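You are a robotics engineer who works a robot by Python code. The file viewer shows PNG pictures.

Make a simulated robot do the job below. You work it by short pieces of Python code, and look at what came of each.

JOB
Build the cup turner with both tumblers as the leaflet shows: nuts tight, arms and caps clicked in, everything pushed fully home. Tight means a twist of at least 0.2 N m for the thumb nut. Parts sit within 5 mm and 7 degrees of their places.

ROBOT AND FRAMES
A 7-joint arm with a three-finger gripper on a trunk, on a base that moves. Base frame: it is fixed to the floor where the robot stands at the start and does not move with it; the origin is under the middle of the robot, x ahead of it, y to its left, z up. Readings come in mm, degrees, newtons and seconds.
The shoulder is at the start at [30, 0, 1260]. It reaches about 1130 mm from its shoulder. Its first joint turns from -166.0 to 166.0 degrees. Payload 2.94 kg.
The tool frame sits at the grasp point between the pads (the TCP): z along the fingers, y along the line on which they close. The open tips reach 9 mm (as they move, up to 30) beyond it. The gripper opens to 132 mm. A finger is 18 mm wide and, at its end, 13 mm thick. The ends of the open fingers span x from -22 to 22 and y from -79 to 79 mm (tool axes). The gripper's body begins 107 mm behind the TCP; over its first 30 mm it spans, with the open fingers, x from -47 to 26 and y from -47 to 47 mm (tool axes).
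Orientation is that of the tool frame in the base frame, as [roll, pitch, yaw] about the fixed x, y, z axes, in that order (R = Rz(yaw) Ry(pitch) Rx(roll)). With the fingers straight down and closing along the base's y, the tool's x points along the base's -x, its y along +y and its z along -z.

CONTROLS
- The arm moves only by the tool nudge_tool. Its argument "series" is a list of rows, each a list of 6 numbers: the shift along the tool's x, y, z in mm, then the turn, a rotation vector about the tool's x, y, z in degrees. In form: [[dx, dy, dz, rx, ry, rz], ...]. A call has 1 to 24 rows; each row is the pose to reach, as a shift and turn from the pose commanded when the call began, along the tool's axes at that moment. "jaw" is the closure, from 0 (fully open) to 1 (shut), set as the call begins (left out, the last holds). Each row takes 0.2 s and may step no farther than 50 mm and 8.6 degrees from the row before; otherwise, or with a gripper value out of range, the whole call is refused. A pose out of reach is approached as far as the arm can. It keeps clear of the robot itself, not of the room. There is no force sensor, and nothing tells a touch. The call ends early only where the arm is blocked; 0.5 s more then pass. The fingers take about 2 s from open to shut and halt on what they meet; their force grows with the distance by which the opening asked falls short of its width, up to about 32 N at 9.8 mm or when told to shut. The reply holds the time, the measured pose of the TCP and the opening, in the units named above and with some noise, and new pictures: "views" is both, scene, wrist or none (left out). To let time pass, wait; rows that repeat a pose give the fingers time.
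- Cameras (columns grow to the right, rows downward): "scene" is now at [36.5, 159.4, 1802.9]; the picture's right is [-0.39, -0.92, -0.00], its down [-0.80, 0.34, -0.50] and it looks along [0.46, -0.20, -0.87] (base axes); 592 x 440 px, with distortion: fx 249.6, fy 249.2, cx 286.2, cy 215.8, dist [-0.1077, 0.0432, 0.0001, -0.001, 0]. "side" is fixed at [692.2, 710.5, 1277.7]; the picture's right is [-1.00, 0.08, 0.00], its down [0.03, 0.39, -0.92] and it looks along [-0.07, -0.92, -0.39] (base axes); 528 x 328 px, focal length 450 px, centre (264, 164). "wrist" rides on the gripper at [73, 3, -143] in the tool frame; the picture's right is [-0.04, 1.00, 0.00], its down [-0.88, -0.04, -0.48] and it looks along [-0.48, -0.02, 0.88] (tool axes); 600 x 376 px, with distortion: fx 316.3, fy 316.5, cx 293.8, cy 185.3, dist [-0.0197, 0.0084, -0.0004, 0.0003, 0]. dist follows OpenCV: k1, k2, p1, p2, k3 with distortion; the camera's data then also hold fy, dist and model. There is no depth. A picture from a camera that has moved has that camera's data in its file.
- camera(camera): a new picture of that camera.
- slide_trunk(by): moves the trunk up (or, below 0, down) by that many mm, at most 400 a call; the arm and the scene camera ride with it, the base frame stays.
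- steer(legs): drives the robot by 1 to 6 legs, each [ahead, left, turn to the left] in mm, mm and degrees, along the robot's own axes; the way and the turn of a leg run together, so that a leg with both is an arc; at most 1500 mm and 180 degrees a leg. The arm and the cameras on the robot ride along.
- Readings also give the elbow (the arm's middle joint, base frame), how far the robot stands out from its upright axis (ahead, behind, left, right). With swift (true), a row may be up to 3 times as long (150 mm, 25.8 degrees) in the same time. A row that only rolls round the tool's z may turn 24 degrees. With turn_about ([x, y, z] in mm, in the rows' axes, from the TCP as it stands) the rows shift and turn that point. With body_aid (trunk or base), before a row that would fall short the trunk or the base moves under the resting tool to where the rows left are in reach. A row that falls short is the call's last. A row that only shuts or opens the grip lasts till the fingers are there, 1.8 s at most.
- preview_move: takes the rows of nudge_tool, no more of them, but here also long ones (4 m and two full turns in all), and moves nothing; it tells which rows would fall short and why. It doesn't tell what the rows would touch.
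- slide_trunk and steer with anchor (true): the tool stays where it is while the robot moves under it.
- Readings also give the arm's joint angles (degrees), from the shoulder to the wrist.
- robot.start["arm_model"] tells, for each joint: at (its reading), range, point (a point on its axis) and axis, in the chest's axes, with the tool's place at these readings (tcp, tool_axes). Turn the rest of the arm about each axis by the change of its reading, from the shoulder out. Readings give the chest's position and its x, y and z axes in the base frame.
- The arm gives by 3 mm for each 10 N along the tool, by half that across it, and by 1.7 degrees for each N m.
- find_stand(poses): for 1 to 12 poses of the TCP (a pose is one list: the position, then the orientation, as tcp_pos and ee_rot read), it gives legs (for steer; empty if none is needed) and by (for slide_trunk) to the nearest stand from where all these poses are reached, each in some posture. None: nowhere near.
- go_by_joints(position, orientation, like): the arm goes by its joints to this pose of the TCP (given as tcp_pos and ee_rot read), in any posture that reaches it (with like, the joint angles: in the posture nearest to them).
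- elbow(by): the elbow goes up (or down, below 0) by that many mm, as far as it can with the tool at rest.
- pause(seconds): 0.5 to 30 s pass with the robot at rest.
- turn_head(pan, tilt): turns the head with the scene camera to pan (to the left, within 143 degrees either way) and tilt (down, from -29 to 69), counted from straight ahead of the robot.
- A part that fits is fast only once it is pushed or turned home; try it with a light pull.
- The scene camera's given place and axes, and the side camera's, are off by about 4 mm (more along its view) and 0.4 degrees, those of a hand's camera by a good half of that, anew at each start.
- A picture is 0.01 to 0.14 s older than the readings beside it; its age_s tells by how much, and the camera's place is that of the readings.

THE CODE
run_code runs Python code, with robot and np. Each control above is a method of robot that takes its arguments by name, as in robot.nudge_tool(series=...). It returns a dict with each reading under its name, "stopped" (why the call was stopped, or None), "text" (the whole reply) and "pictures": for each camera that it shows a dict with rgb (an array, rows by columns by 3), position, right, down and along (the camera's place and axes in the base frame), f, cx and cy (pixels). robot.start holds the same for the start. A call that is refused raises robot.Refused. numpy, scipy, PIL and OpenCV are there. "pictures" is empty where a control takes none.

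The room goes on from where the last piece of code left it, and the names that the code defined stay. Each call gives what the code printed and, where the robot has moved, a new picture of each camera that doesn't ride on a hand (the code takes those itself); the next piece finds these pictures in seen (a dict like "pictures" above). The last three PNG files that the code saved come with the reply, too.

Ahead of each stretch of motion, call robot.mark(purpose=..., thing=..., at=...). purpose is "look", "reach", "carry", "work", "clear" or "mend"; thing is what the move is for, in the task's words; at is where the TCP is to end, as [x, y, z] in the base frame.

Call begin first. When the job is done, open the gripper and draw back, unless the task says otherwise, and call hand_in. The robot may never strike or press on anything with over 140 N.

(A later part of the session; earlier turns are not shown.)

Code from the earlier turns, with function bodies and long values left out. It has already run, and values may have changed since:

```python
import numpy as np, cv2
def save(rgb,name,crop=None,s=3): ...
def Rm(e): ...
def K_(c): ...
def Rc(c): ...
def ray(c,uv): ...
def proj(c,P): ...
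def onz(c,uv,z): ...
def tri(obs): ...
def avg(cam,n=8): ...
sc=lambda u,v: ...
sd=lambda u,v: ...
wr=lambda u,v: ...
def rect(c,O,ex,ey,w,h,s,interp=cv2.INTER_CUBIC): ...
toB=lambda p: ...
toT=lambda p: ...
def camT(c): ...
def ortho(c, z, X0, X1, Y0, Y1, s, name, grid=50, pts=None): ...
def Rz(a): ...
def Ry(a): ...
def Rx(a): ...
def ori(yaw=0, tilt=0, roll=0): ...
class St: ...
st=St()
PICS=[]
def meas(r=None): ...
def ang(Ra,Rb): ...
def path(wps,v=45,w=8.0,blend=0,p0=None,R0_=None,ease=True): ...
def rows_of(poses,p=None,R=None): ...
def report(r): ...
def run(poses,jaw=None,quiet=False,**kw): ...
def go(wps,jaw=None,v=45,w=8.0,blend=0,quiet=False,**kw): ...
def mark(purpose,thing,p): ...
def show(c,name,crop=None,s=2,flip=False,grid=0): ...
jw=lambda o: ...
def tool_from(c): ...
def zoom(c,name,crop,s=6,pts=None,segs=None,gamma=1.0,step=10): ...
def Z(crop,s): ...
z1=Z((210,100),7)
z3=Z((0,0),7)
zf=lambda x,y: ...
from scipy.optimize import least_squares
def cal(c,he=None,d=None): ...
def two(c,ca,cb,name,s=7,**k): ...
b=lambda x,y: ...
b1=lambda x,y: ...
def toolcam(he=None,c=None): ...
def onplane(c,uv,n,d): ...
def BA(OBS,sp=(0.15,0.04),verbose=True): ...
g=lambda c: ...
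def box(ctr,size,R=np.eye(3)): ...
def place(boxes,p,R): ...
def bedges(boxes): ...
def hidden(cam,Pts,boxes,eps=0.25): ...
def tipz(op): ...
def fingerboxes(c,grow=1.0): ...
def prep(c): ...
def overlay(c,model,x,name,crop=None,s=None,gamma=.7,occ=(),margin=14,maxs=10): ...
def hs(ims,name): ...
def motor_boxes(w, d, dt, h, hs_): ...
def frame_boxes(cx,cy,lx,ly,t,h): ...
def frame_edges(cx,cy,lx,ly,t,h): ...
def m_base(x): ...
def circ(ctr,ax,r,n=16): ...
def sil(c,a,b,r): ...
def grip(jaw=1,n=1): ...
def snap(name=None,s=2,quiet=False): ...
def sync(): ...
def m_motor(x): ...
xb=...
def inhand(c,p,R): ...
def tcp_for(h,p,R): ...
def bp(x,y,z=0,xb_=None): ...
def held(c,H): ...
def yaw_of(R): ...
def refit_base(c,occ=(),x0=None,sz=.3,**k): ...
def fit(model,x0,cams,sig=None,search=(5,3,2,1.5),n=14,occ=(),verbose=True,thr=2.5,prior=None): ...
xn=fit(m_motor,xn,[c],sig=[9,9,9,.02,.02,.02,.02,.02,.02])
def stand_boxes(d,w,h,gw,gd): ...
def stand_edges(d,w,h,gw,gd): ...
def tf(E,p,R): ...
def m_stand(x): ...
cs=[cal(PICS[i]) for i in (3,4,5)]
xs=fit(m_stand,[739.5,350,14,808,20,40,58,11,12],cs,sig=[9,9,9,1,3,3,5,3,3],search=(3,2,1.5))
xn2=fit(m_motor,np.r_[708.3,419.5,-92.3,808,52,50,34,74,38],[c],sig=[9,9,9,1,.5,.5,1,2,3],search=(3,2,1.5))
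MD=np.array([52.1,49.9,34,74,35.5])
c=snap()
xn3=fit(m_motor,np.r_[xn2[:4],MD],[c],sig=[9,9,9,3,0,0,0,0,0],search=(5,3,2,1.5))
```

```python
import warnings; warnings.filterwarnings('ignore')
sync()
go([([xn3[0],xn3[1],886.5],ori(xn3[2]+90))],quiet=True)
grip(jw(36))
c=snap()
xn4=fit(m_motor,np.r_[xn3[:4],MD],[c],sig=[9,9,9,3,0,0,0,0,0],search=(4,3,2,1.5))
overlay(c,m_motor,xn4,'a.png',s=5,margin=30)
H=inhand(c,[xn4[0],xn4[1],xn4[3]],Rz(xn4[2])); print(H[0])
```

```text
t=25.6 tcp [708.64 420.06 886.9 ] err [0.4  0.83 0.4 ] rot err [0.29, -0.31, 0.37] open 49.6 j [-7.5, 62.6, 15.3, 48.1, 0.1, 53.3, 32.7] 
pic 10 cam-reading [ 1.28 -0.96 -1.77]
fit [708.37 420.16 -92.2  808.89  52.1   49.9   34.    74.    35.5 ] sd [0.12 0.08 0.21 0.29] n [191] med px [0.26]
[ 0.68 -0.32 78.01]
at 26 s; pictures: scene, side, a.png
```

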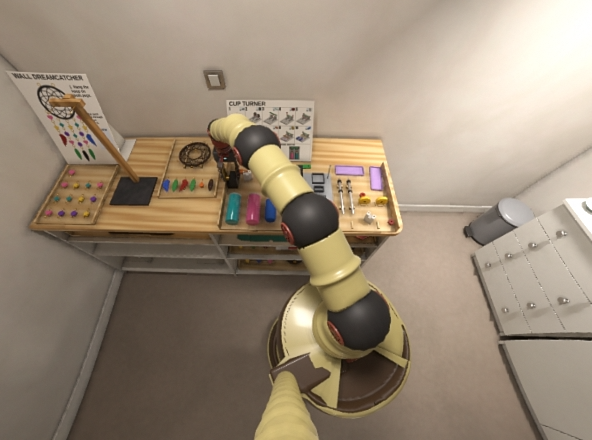

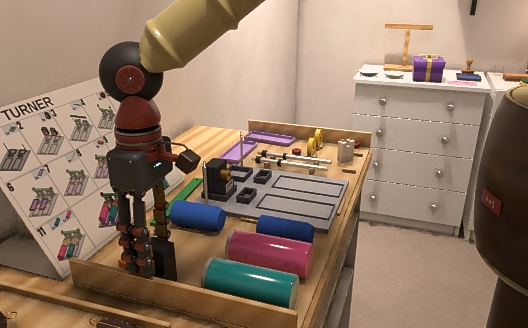

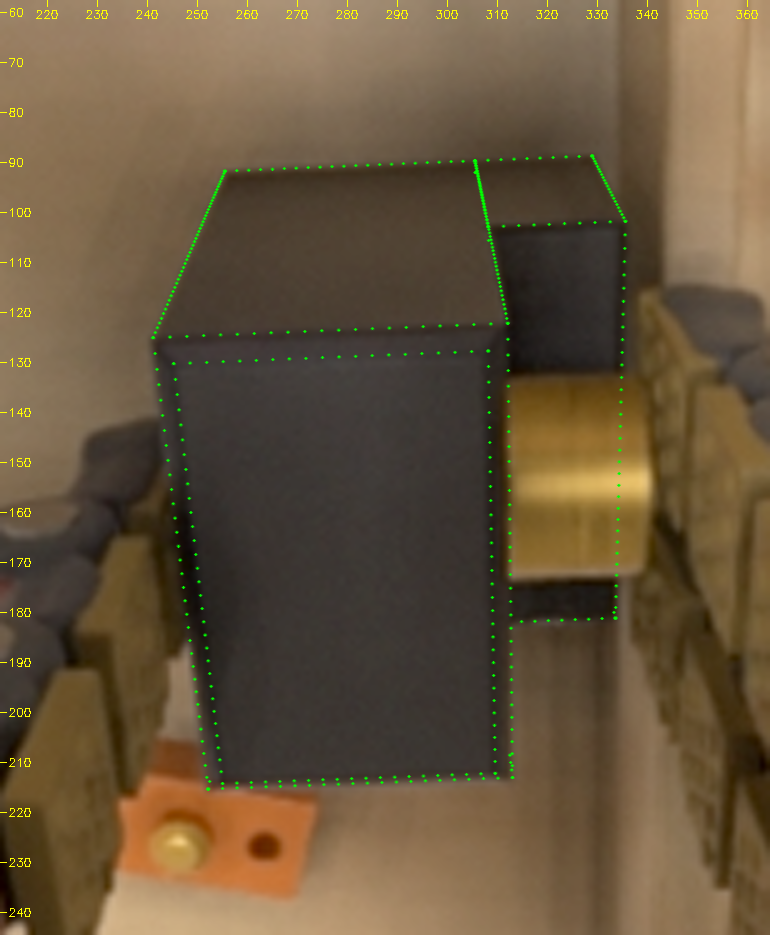

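```python
xb[:4]=[731.7,56.7,-0.95,821.2]
p,R=tcp_for(H,bp(0,-52,20),Rz(xb[2])); print(p)
mark('carry','motor',p-[0,0,20])
go([(st.p+[0,-1,25],None,20),([706,410,965],None),([700,250,1015],ori(35)),([715,40,1015],R),(p+[0,0,70],R),(p+[0,0,15],R),(p,R,15)],v=45)
c=snap('c.png')
pm,Rm_=held(c,H); occ=place(motor_boxes(*MD),pm,Rm_)+place(motor_boxes(*MD),bp(0,52),Rz(xb[2]))
xb6=refit_base(c,occ,sz=1,search=(4,3,2,1.5))
xm6=fit(m_motor,np.r_[pm[0],pm[1],yaw_of(Rm_),pm[2],MD],[c],sig=[3,3,2,1,0,0,0,0,0],search=(3,2,1.5))
print('pocket',bp(0,-52,0,xb6),'motor',xm6[:4],pm)
hs([overlay(c,m_base,xb6,None,crop=(220,60,430,280),s=4,occ=occ),overlay(c,m_motor,xm6,None,s=5)],'a.png')
```

```text
[730.93   4.98 919.21]
t=31.0 tcp [732.39   5.66 918.7 ] err [ 1.46  0.67 -0.51] rot err [0.3, -0.4, 0.24] open 49.6 j [24.2, 44.4, 24.7, 66.8, 0.9, 43.7, -91.0] 
pic 11 cam-reading [0.68 1.96 0.23]
fit [731.72  57.42  -0.77 820.65  52.    58.55  60.01  13.59 -65.1   28.    47.9   15.05   3.19] sd [0.12 0.14 0.09 0.53] n [186] med px [0.23]
fit [732.49   5.38  -0.82 841.13  52.1   49.9   34.    74.    35.5 ] sd [0.06 0.12 0.19 0.33] n [182] med px [0.22]
pocket [731.03   5.42 820.65] motor [732.49   5.38  -0.82 841.13] [732.85   5.79 840.69]
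at 31 s; pictures: scene, side, c.png, a.png
```

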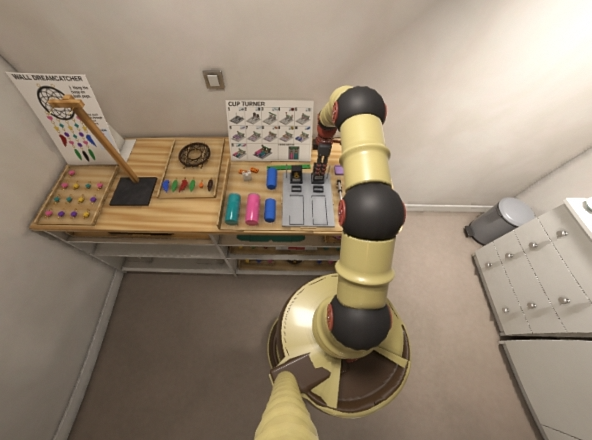

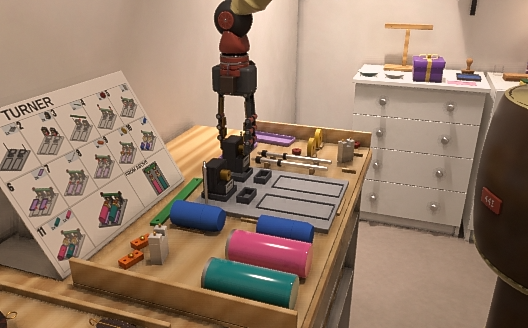

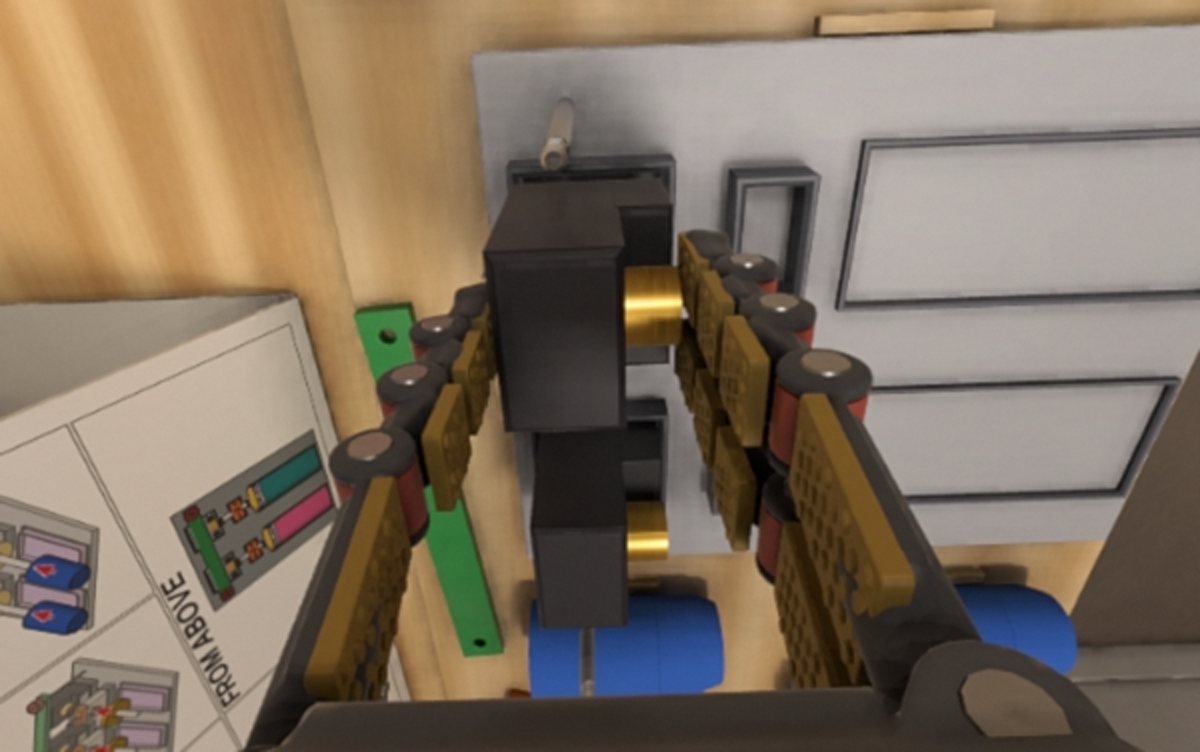

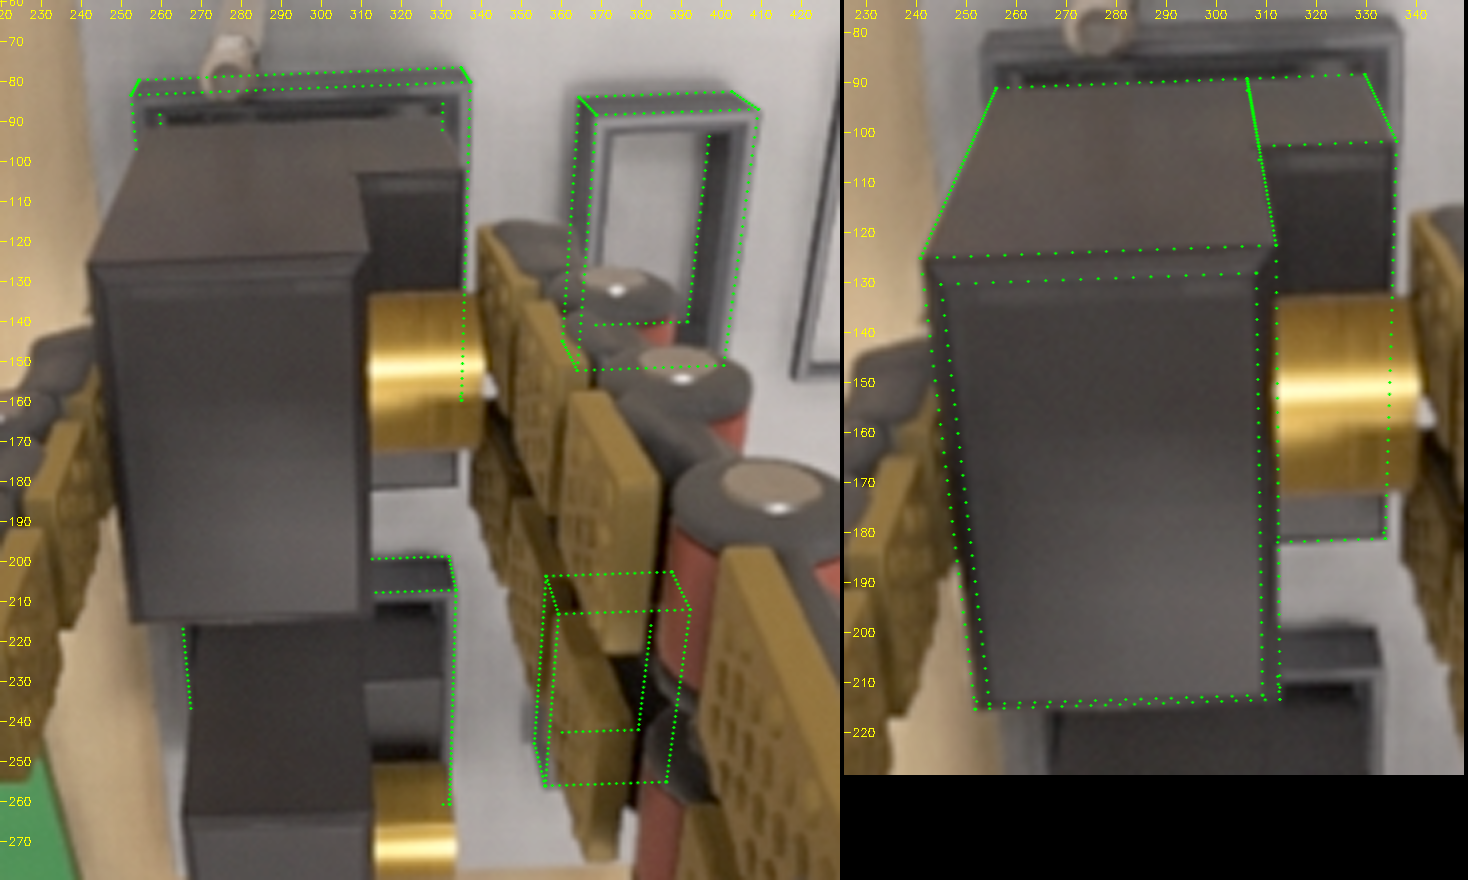

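```python
d=bp(0,-52,0,xb6)-np.array([xm6[0],xm6[1],xm6[3]]); print(d)
sync(); p0=st.p.copy()
go([(p0+[d[0],d[1],-2],None,6),(p0+[d[0],d[1],-14],None,6)])
if meas()[0][2]-st.p[2]<2.5:
    mark('work','motor',st.p-[0,0,7])
    go([(st.p+[0,0,-11],None)],v=4)
c=snap()
pm,Rm_=held(c,H); occ=place(motor_boxes(*MD),pm,Rm_)+place(motor_boxes(*MD),bp(0,52),Rz(xb[2]))
xb7=refit_base(c,occ,x0=xb6,sz=3,search=(3,2,1.5))
xm7=fit(m_motor,np.r_[pm[0],pm[1],yaw_of(Rm_),pm[2],MD],[c],sig=[3,3,2,2,0,0,0,0,0],search=(3,2,1.5),occ=m_base(xb7)[1])
print(pm,bp(0,-52,0,xb7))
hs([overlay(c,m_base,xb7,None,crop=(220,60,430,280),s=4,occ=occ)],'a.png')
```

```text
[ -1.46   0.04 -20.48]
t=32.0 tcp [730.86   5.43 902.5 ] err [-0.07 -0.27 -2.2 ] rot err [-0.1, 0.4, -0.3] open 49.6 j [24.2, 45.9, 24.9, 66.1, 1.0, 43.2, -91.0] 
t=32.8 tcp [730.84   5.21 898.6 ] err [-0.08 -0.49  4.9 ] rot err [-0.2, 0.4, -0.3] open 49.6 j [24.1, 46.9, 24.8, 65.3, 0.8, 43.2, -90.7] 
pic 12 cam-reading [1.7  2.73 0.06]
fit [731.12  56.03  -1.06 820.27  52.    58.55  60.01  13.59 -65.1   28.    47.9   15.05   3.19] sd [0.11 0.13 0.09 0.5 ] n [192] med px [0.27]
fit [730.84   5.03  -1.24 820.24  52.1   49.9   34.    74.    35.5 ] sd [0.07 0.15 0.21 0.36] n [165] med px [0.3]
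[730.75   5.07 820.59] [730.16   4.04 820.27]
at 33 s; pictures: scene, side, a.png
```

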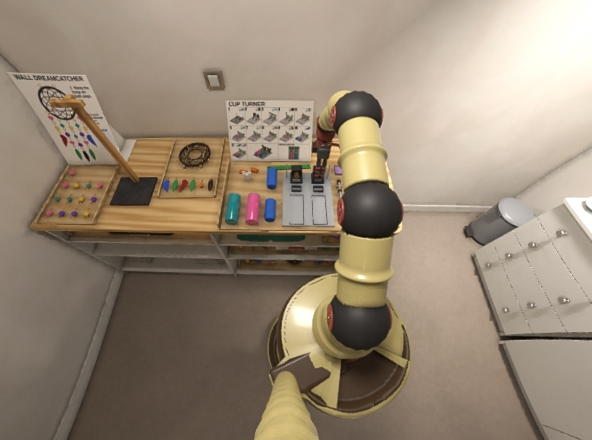

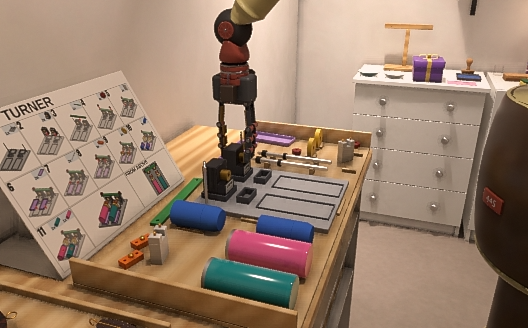

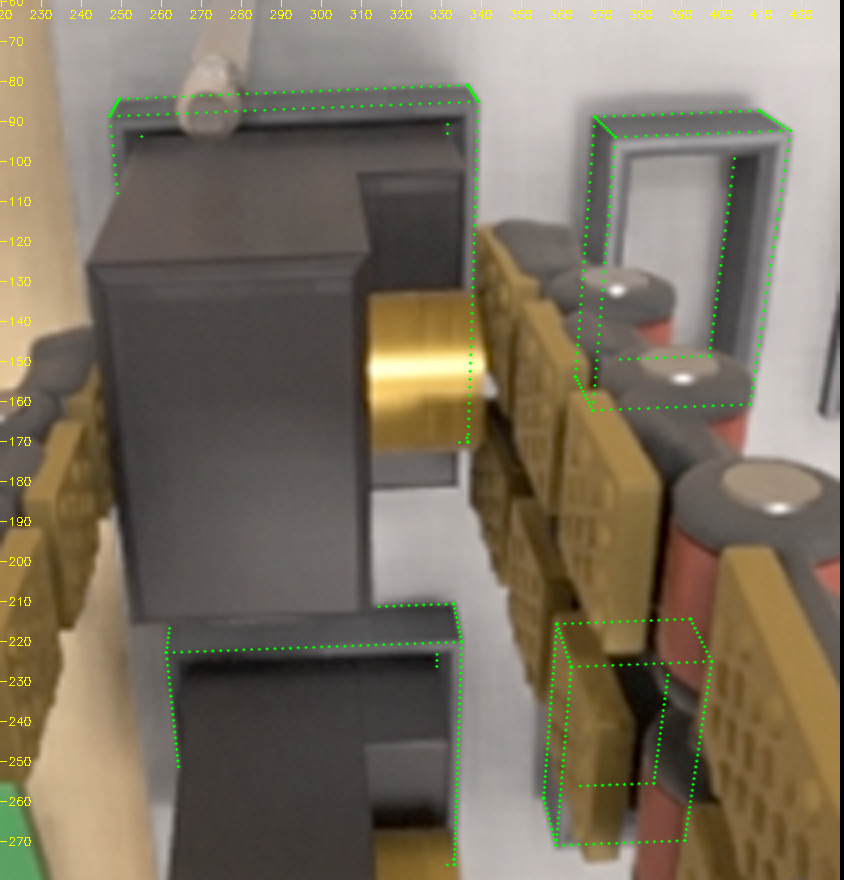

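```python
mark('clear','motor',st.p+[0,0,60])
go([(st.p+[0,0,5],None)],jaw=jw(62),v=2,quiet=True)
go([(st.p+[0,0,45],None)],v=30,quiet=True)
mark('reach','clamp bar',[817,117,839])
go([([790,70,965],ori(91)),([816,117,935],ori(92.7)),([816,117,872],ori(92.7))],jaw=jw(38),v=40)
c=snap('c.png')
def m_bar(x):
    p=np.array([x[0],x[1],x[3]]);R=Rz(x[2]);L,W,T,hs_,r=x[4:9]
    if len(x)>9: R=R@Rx(x[9])@Ry(x[10])
    B=[box([0,0,T/2],[W,L,T])]
    E=bedges(B)+circ([0,hs_,T],[0,0,1],r,8)+circ([0,-hs_,T],[0,0,1],r,8)
    return tf(E,p,R),place(B,p,R)
xr=fit(m_bar,[815.7,145,2.75,808.5,222,24,6,100,3.5],[c,cal(PICS[11]),cal(PICS[3])],sig=[5,5,2,2,5,3,1,2,1],search=(4,3,2,1.5))
overlay(c,m_bar,xr,'a.png',s=3)
two(c,(225,125,275,195),(315,100,365,200),'b.png',9,gamma=.6)
```

```text
t=37.6 tcp [817.17 115.99 870.7 ] err [ 1.17 -1.01 -1.3 ] rot err [-0.01, 0.2, 0.0] open 38.6 j [15.9, 64.5, 15.5, 45.7, 0.1, 54.0, -85.4] 
pic 13 cam-reading [1.52 2.29 0.59]
fit [814.69 145.36   3.36 808.52 222.94  24.36   6.43  99.45   3.75] sd [0.1  0.11 0.07 0.48 0.27 0.25 0.51 0.15 0.09] n [285, 204, 272] med px [0.32, 0.23, 0.3]
at 38 s; pictures: scene, side, c.png, a.png, b.png
```

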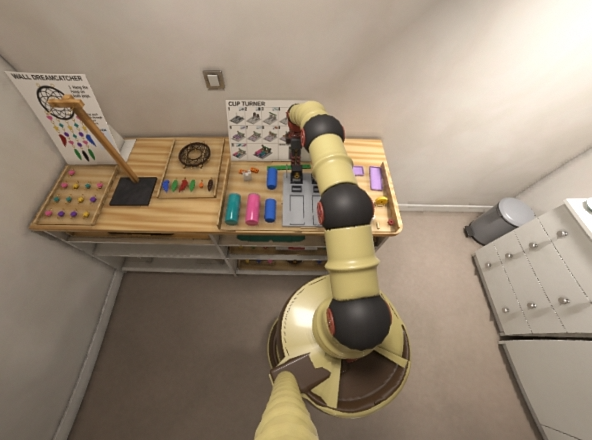

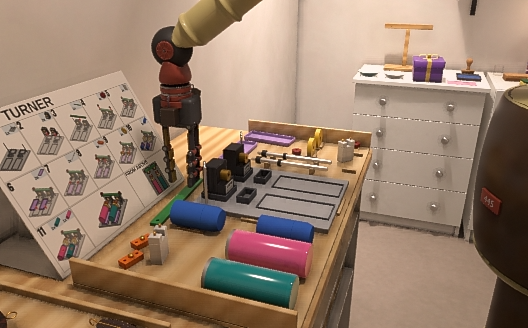

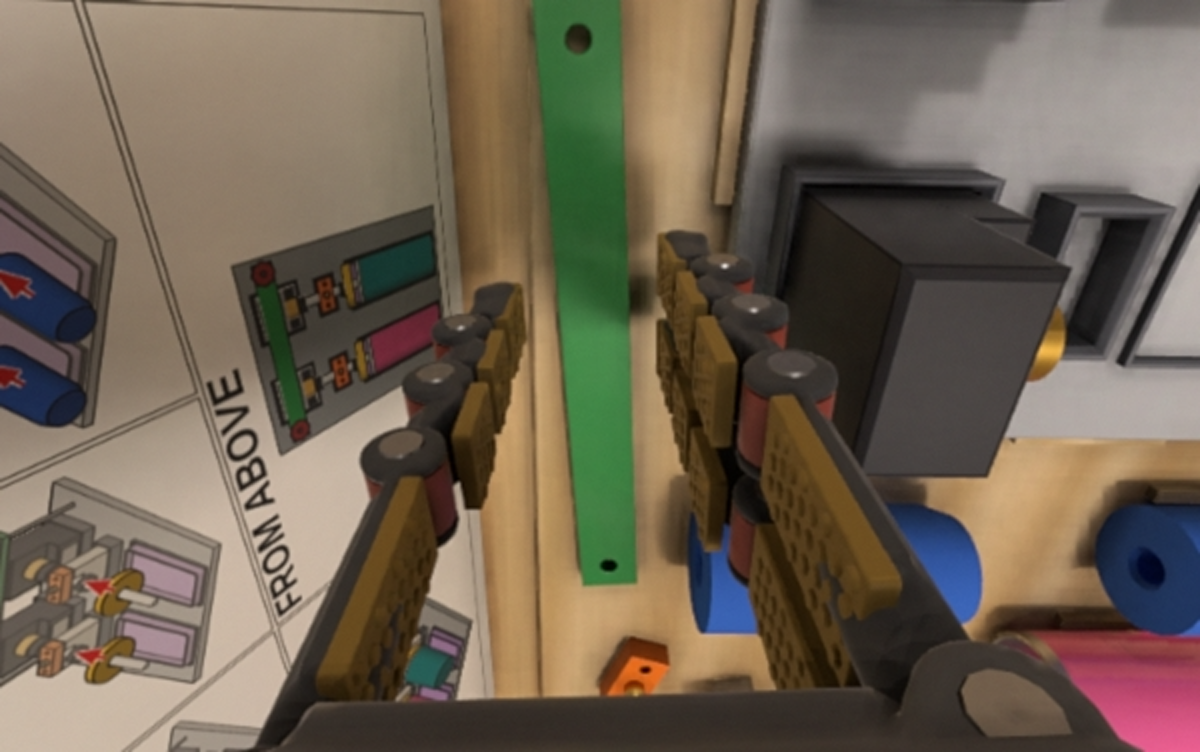

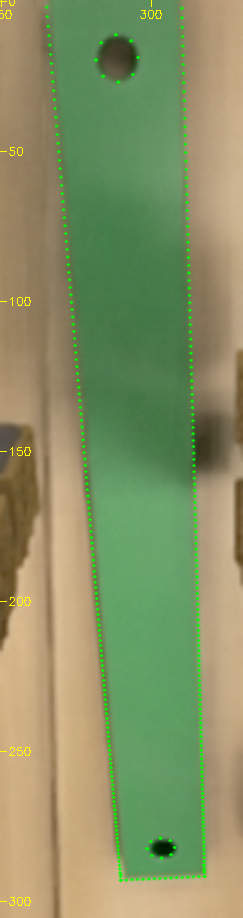

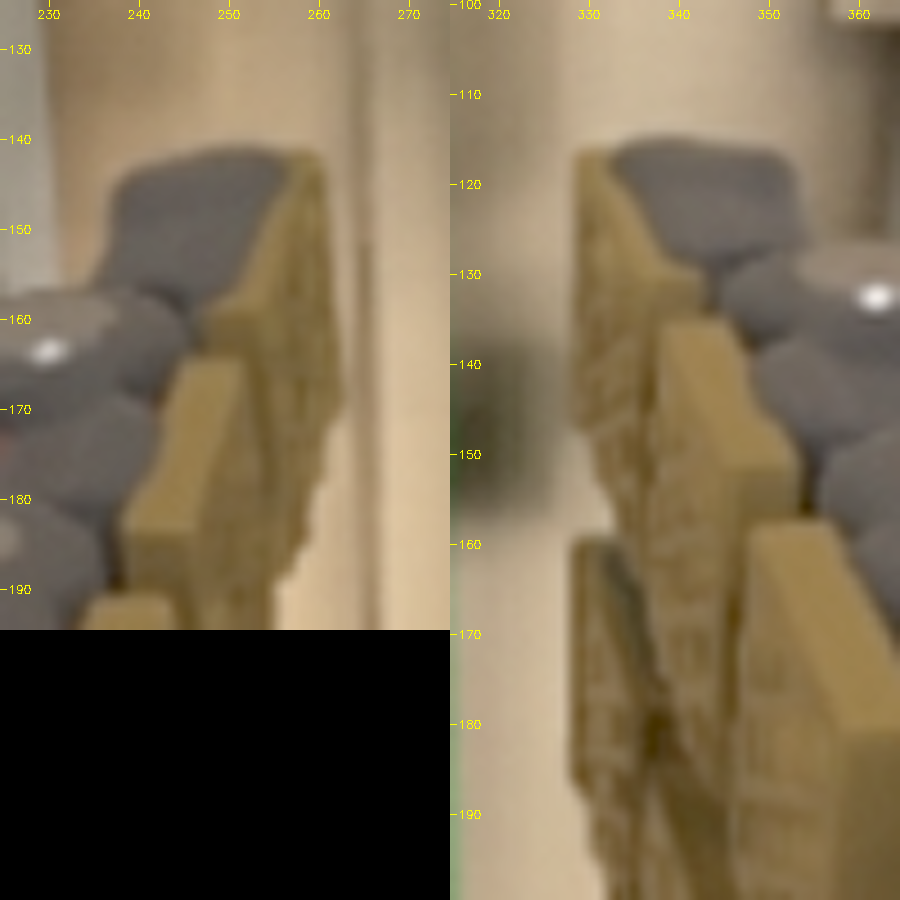

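```python
tc=toolcam()
a2=Z((225,125),9);b2=lambda x,y:Z((315,100),9)(x-450,y)
for x,uv in [(8.8,a2(322,150)),(-8.8,a2(346,408)),(21.8,b2(574,149)),(4.2,b2(573,430)),(-4.2,b2(571,536)),(-21.8,b2(569,778))]: print(onplane(tc,uv,[1,0,0],x))
# crank model of the finger: tip z against the opening
ops=np.array([132.1,90.4,38.6]);zs=np.array([8.4,24.3,29.5])
s=least_squares(lambda q:q[0]+np.sqrt(q[1]**2-(ops/2-q[2])**2)-zs,[-30,60,20]);print(s.x)
CR_=s.x
def tipz(op): return float(CR_[0]+np.sqrt(CR_[1]**2-(op/2-CR_[2])**2))
print([round(tipz(o),1) for o in (0,10,20,30,40,50,60,70,80)])
xr13=fit(m_bar,xr,[c],sig=[5,5,2,2,0,0,0,0,0],search=(2,1.5))
```

```text
[  8.8  -19.33  30.3 ]
[ -8.8  -19.27  28.96]
[21.8  19.52 30.03]
[ 4.2  19.39 27.99]
[-4.2  19.57 30.37]
[-21.8   19.48  29.41]
[-29.03  58.55  21.02]
[25.6, 27.3, 28.5, 29.2, 29.5, 29.4, 28.8, 27.8, 26.4]
fit [814.55 145.39   3.4  808.12 222.94  24.36   6.43  99.45   3.75] sd [0.11 0.13 0.08 0.25] n [285] med px [0.27]
at 38 s; pictures: none, as the robot has not moved
```

```python
def settle(p,R=None,tol=0.7,n=2,axes=(1,1,1)):
    # one small correction where the arm has stopped short
    for i in range(n):
        m,Rr=meas(); e=(np.array(p)-m)*np.array(axes)
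        if np.abs(e).max()<=tol and (R is None or ang(Rr,R)<0.45): break
        Rn=st.R if R is None else R@Rr.T@st.R
        go([(st.p+e,Rn)])
g=np.array([xr13[0],xr13[1],0])+Rz(xr13[2])@[0,-28,0]; g[2]=838.5
go([(g,ori(90+xr13[2]))],v=15)
settle(g,tol=1.0,n=1)
grip(jw(10))
c=snap()
xr14=fit(m_bar,xr13,[c],sig=[5,5,2,1,0,0,0,0,0],search=(4,3,2,1.5))
overlay(c,m_bar,xr14,'a.png',s=3,margin=60)
```

```text
t=38.6 tcp [816.47 115.58 838.4 ] err [ 0.25 -1.86 -0.1 ] rot err [-0.02, 0.3, -0.2] open 38.6 j [15.9, 68.4, 15.1, 43.1, 0.1, 53.2, -85.9] 
t=38.9 tcp [816.56 115.62 838.4 ] err [ 0.6  -3.68 -0.2 ] rot err [-0.02, 0.3, -0.2] open 38.6 j [15.8, 68.6, 15.0, 43.0, 0.0, 53.4, -85.8] 
t=40.1 tcp [816.37 117.82 839.3 ] err [ 0.41 -1.48  0.7 ] rot err [0.09, 0.11, -0.1] open 23.9 j [15.7, 68.0, 15.4, 43.5, 0.1, 52.7, -85.8] 
pic 14 cam-reading [ 0.3   2.76 -2.07]
fit [814.97 145.81   3.17 810.06 222.94  24.36   6.43  99.45   3.75] sd [0.1  0.1  0.07 0.19] n [274] med px [0.3]
at 40 s; pictures: scene, side, a.png
```

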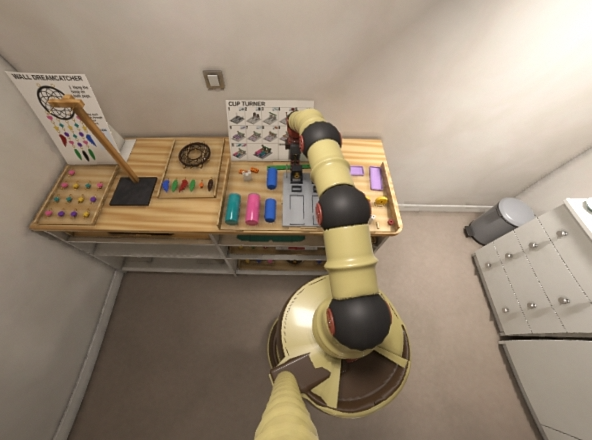

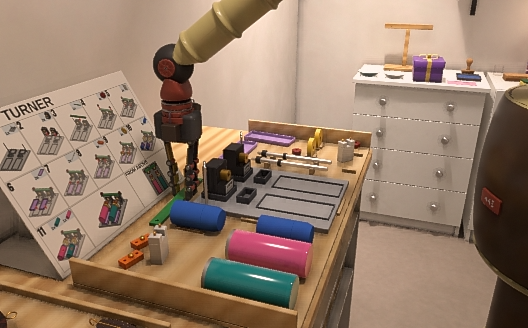

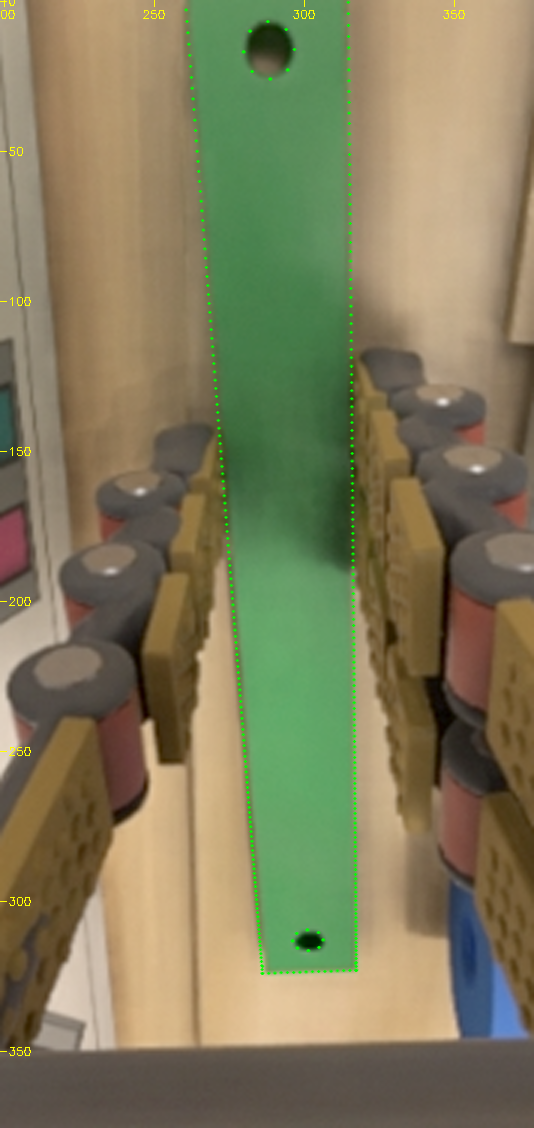

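```python
H=inhand(c,[xr14[0],xr14[1],xr14[3]],Rz(xr14[2])); print(H[0])
def m_studs(x,c):
    p=np.array([x[0],x[1],x[3]]);R=Rz(x[2]);sp,h,r,rt=x[4:8];E=[]
    for s in(-1,1):
        a_=p+R@[0,s*sp,0];b_=p+R@[0,s*sp,h]
        E+=sil(c,a_,a_+[0,0,h/2],r)+sil(c,a_+[0,0,h/2],b_-[0,0,3],r)+circ(b_,[0,0,1],rt,8)
    return E,[]
print(tri([(cal(PICS[6]),Z((235,65),6)(1266-764,84)),(cal(PICS[3]),z3(748,983))]))
print(tri([(cal(PICS[11]),wr(553,159)),(cal(PICS[1]),z1(85,988))]))
ims=[]
for i,cr in [(6,(295,40,335,100)),(7,(290,45,335,105)),(11,(260,40,300,100)),(12,(255,45,300,105))]: ims.append(zoom(PICS[i],None,cr,9,gamma=.8))
hs(ims,'a.png')
```

```text
[-27.97  -0.26  29.29]
(array([741.56, 156.06, 918.18]), [0.8, 0.8])
(array([738.19, -42.1 , 916.51]), [0.2, 0.2])
at 40 s; pictures: a.png
```

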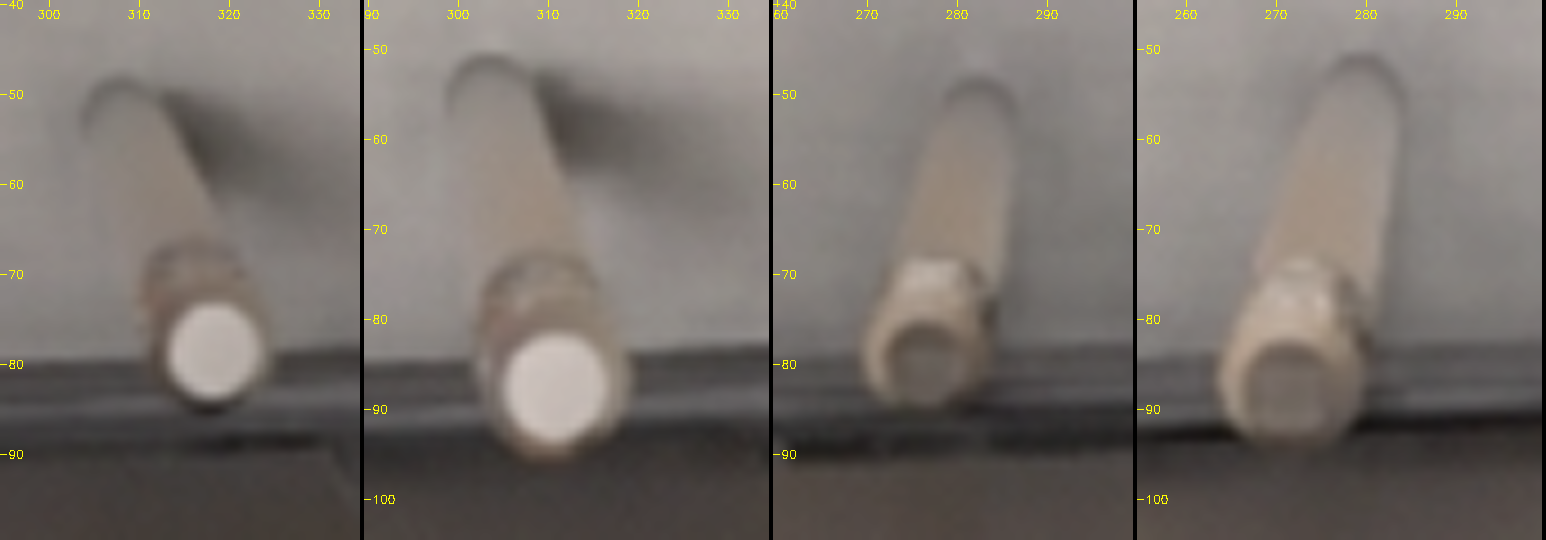

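```python
SC=np.array([739.9,57.0,917.3])
p,R=tcp_for(H,SC+[0,0,5],Rz(-0.97)); print(p)
sync()
mark('carry','clamp bar',p-[0,0,27])
go([(st.p+[0,0,20],None,15),([812,115,975],None),(p+[0,0,20],R),(p,R,10)],v=40)
c=snap('c.png')
pb,Rb=held(c,H)
xr15=fit(m_bar,np.r_[pb[0],pb[1],yaw_of(Rb),pb[2],xr[4:9],0,0],[c],sig=[2,2,1,1,0,0,0,0,0,2,0],search=(3,2,1.5))
mots=lambda q=None:place(motor_boxes(*MD),bp(0,52,0,q),Rz(xb[2]))+place(motor_boxes(*MD),bp(0,-52,0,q),Rz(xb[2]))
occ=m_bar(xr15)[1]+mots()
xb15=refit_base(c,occ,sz=1,search=(4,3,2,1.5))
print('studs',bp(8.2,99.2,0,xb15),bp(8.2,-99.2,0,xb15))
print('holes',[np.array([xr15[0],xr15[1],xr15[3]])+Rz(xr15[2])@[0,s*99.3,0] for s in(1,-1)])
hs([zoom(c,None,(270,0,310,40),16,gamma=.7),overlay(c,m_base,xb15,None,s=3,occ=occ)],'a.png')
```

```text
[739.28  28.99 951.54]
t=42.7 tcp [739.94  29.59 950.2 ] err [ 0.66  0.61 -1.34] rot err [0.0, 0.3, 0.24] open 23.9 j [22.0, 44.0, 21.9, 66.9, 0.2, 47.1, -88.3] 
pic 15 cam-reading [ 0.89  2.44 -0.61]
fit [739.98  57.47  -0.67 920.75 222.94  24.36   6.43  99.45   3.75   0.01   0.  ] sd [0.09 0.12 0.06 0.75 0.4 ] n [275] med px [0.27]
fit [731.68  57.14  -1.19 820.41  52.    58.55  60.01  13.59 -65.1   28.    47.9   15.05   3.19] sd [0.29 0.28 0.25 0.67] n [194] med px [0.39]
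studs [741.94 156.15 820.41] [737.82 -42.21 820.41]
holes [array([741.14, 156.77, 920.75]), array([738.81, -41.82, 920.75])]
at 43 s; pictures: scene, side, c.png, a.png
```

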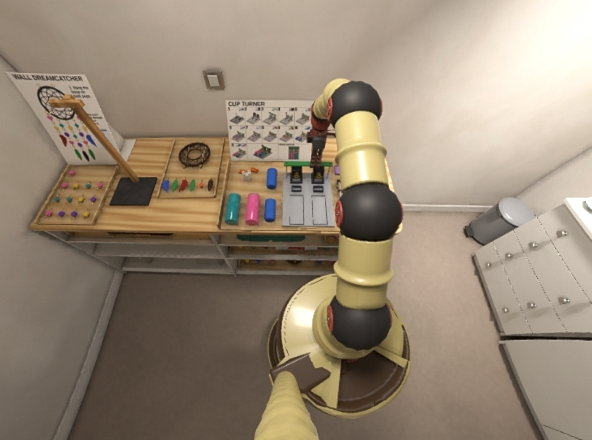

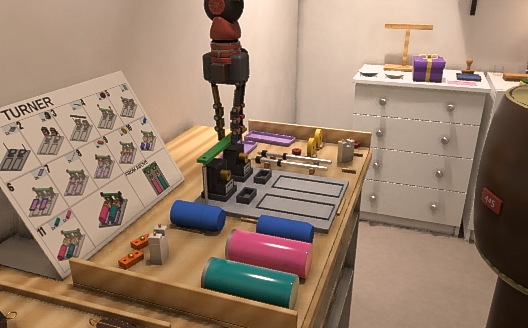

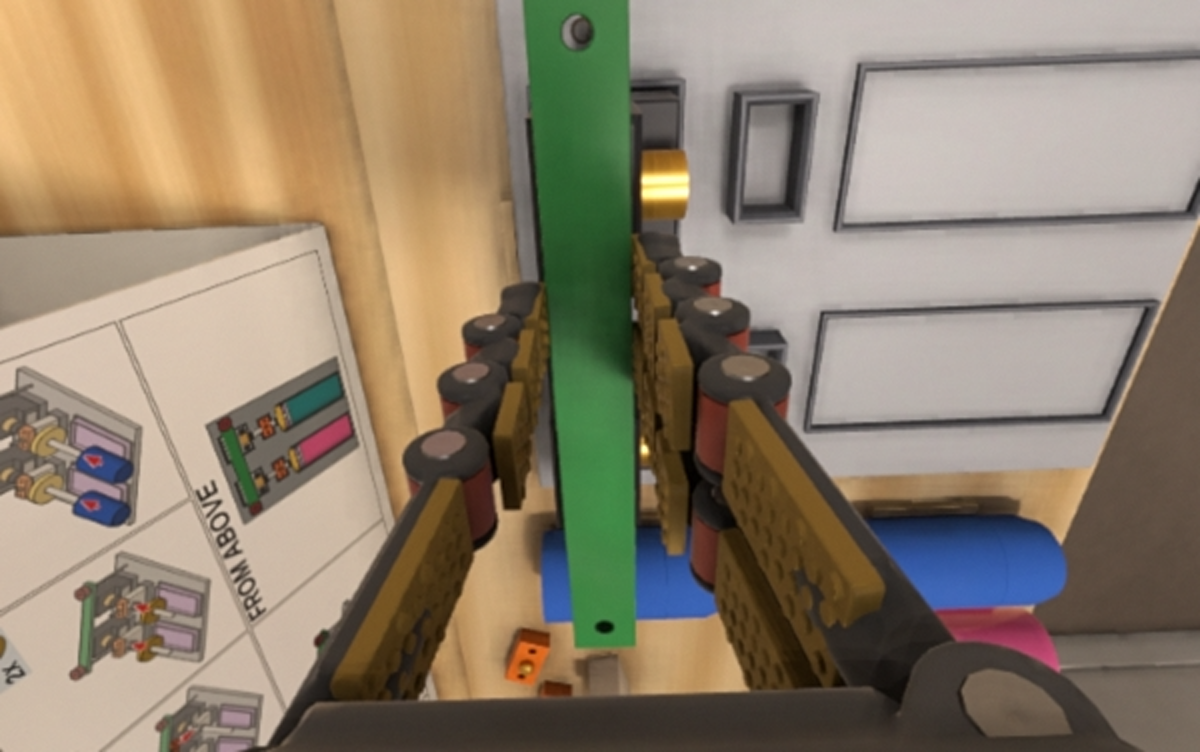

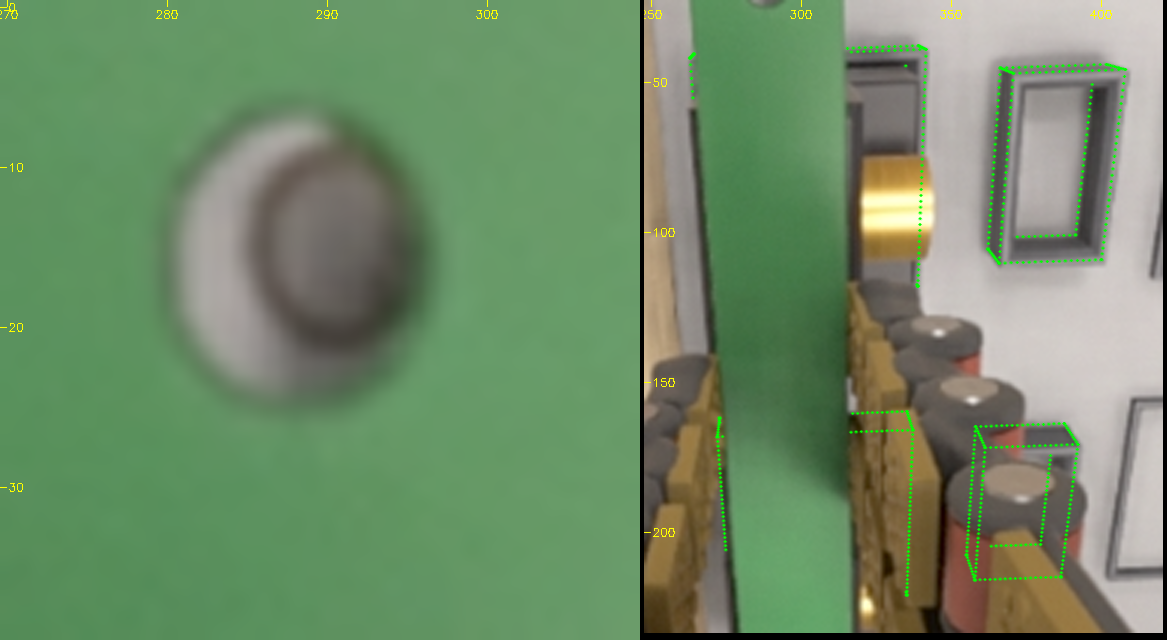

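```python
sync(); p0=st.p.copy()
go([(p0+[-0.7,-0.4,-1],Rz(-0.4)@st.R,5),(p0+[-0.7,-0.4,-11],None,4)])
c=snap()
pb,Rb=held(c,H)
xr16=fit(m_bar,np.r_[pb[0],pb[1],yaw_of(Rb),pb[2],xr[4:9],0,0],[c],sig=[2,2,1,1,0,0,0,0,0,2,0],search=(3,2,1.5))
hs([zoom(c,None,(270,0,310,40),12,gamma=.7),zoom(c,None,(280,290,325,335),12,gamma=.7)],'a.png')
```

```text
t=44.0 tcp [739.84  27.81 937.8 ] err [ 0.6  -1.39 -1.4 ] rot err [-0.1, -0.2, -0.1] open 23.9 j [22.0, 44.7, 22.4, 66.9, 0.1, 45.9, -87.6] 
pic 16 cam-reading [ 0.08  3.75 -1.36]
fit [740.31  55.66  -1.11 907.92 222.94  24.36   6.43  99.45   3.75   0.14   0.  ] sd [0.09 0.12 0.06 0.72 0.4 ] n [247] med px [0.23]
at 44 s; pictures: scene, side, a.png
```

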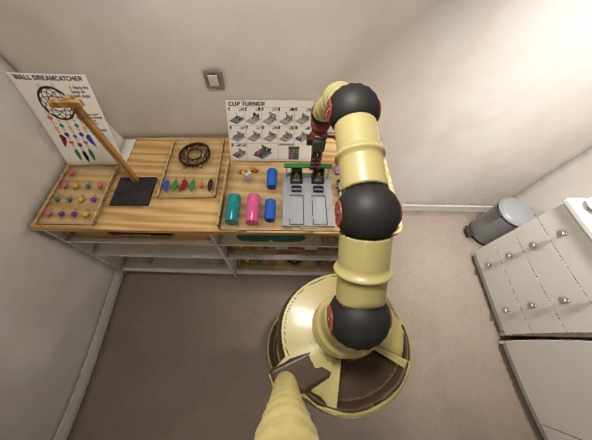

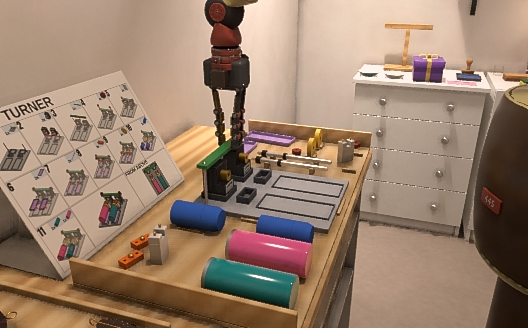

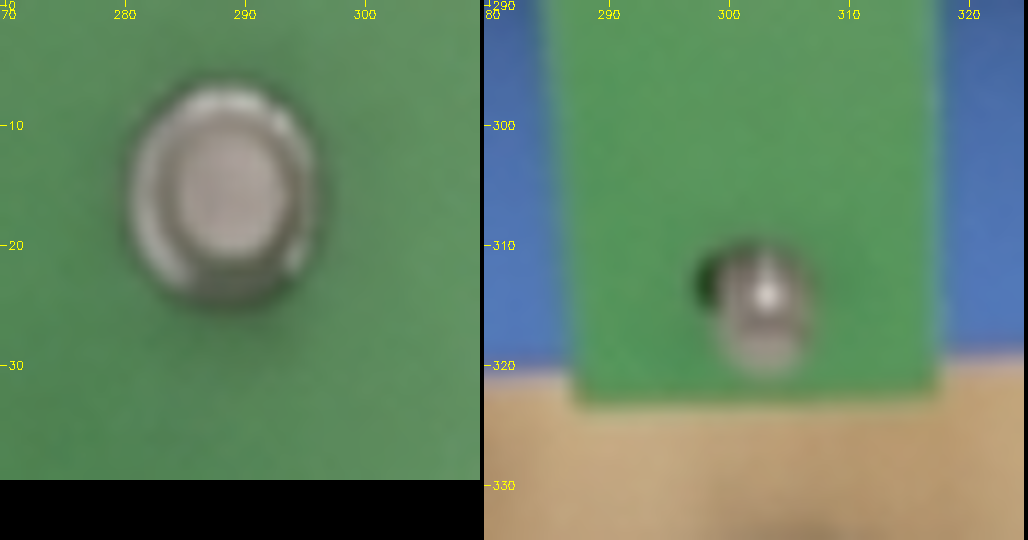

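```python
go([(st.p+[0,0,-14.5],None)],v=5)
c=snap()
def octo(R_,z,n=8): 
    t=np.radians(360/n*(np.arange(n+1)+.5)); return np.stack([R_*np.cos(t),R_*np.sin(t),np.full(n+1,z)],1)
def m_nut(x):
    p=np.array([x[0],x[1],x[3]]);R=Rz(x[2]);af,h,r=x[4:7];Rr=af/2/np.cos(np.pi/8)
    a_,b_=octo(Rr,0),octo(Rr,h);E=[]
    for i in range(8): E+=[(a_[i],a_[i+1]),(b_[i],b_[i+1]),(a_[i],b_[i])]
    E+=circ([0,0,h],[0,0,1],r,8)
    B=[box([0,0,h/2],[af,af*np.tan(np.pi/8),h],Rz(45*k)) for k in range(4)]
    return tf(E,p,R),place(B,p,R)
cs=[cal(PICS[0]),cal(PICS[1])]
hs([zoom(PICS[0],None,(270,210,312,250),12,gamma=.8),zoom(PICS[1],None,(70,108,112,148),12,gamma=.8),zoom(PICS[0],None,(227,87,269,127),12,gamma=.8)],'a.png')
ortho(cs[0],821,440,700,-350,-130,4,'b.png',grid=20)
```

```text
t=45.0 tcp [738.94  28.62 928.8 ] err [-0.3  -0.57  4.1 ] rot err [-0.11, -0.4, -0.0] open 23.9 j [22.0, 45.8, 22.5, 66.2, 0.1, 45.3, -87.9] 
pic 17 cam-reading [ 0.89  2.08 -2.15]
at 45 s; pictures: scene, side, a.png, b.png
```

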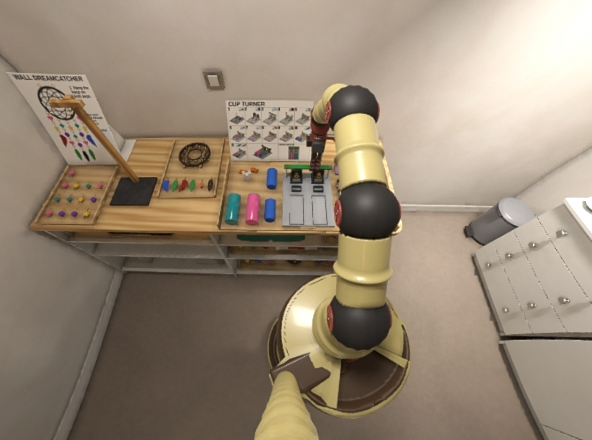

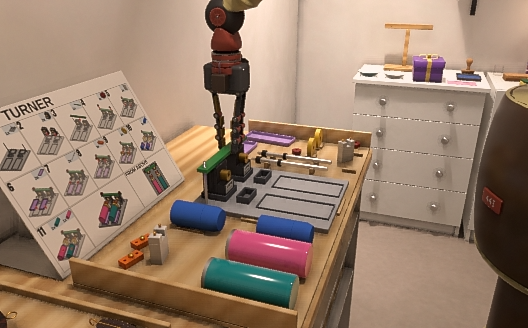

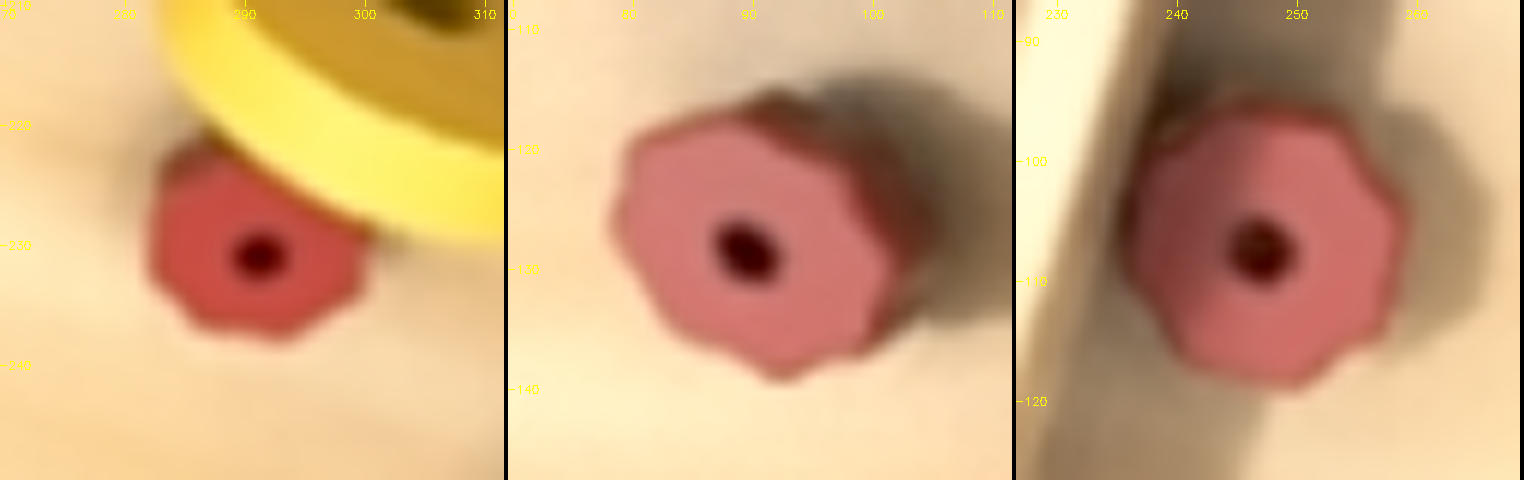

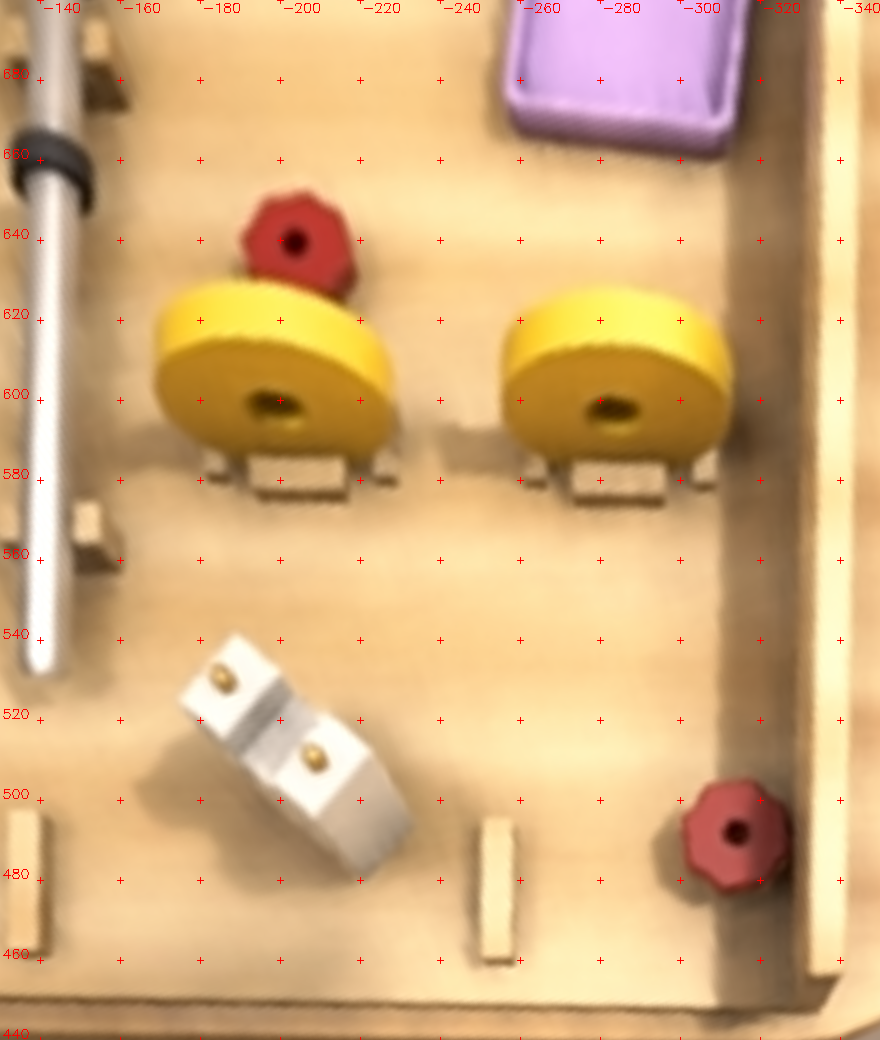

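```python
c=cal(PICS[17])
pb,Rb=held(c,H)
xr17=fit(m_bar,np.r_[pb[0],pb[1],yaw_of(Rb),pb[2],xr[4:9],0,0],[c],sig=[2,2,1,1,0,0,0,0,0,2,0],search=(3,2,1.5))
d_=avg('side',4)
zoom(d_,'a.png',(185,120,275,215),10,gamma=.6)
zoom(c,'b.png',(230,0,420,200),5,gamma=.7)
zoom(c,'c.png',(250,200,360,350),6,gamma=.7)
```

```text
fit [739.45  56.46  -1.03 898.63 222.94  24.36   6.43  99.45   3.75   0.36   0.  ] sd [0.09 0.12 0.06 0.75 0.41] n [234] med px [0.29]
at 45 s; pictures: a.png, b.png, c.png
```

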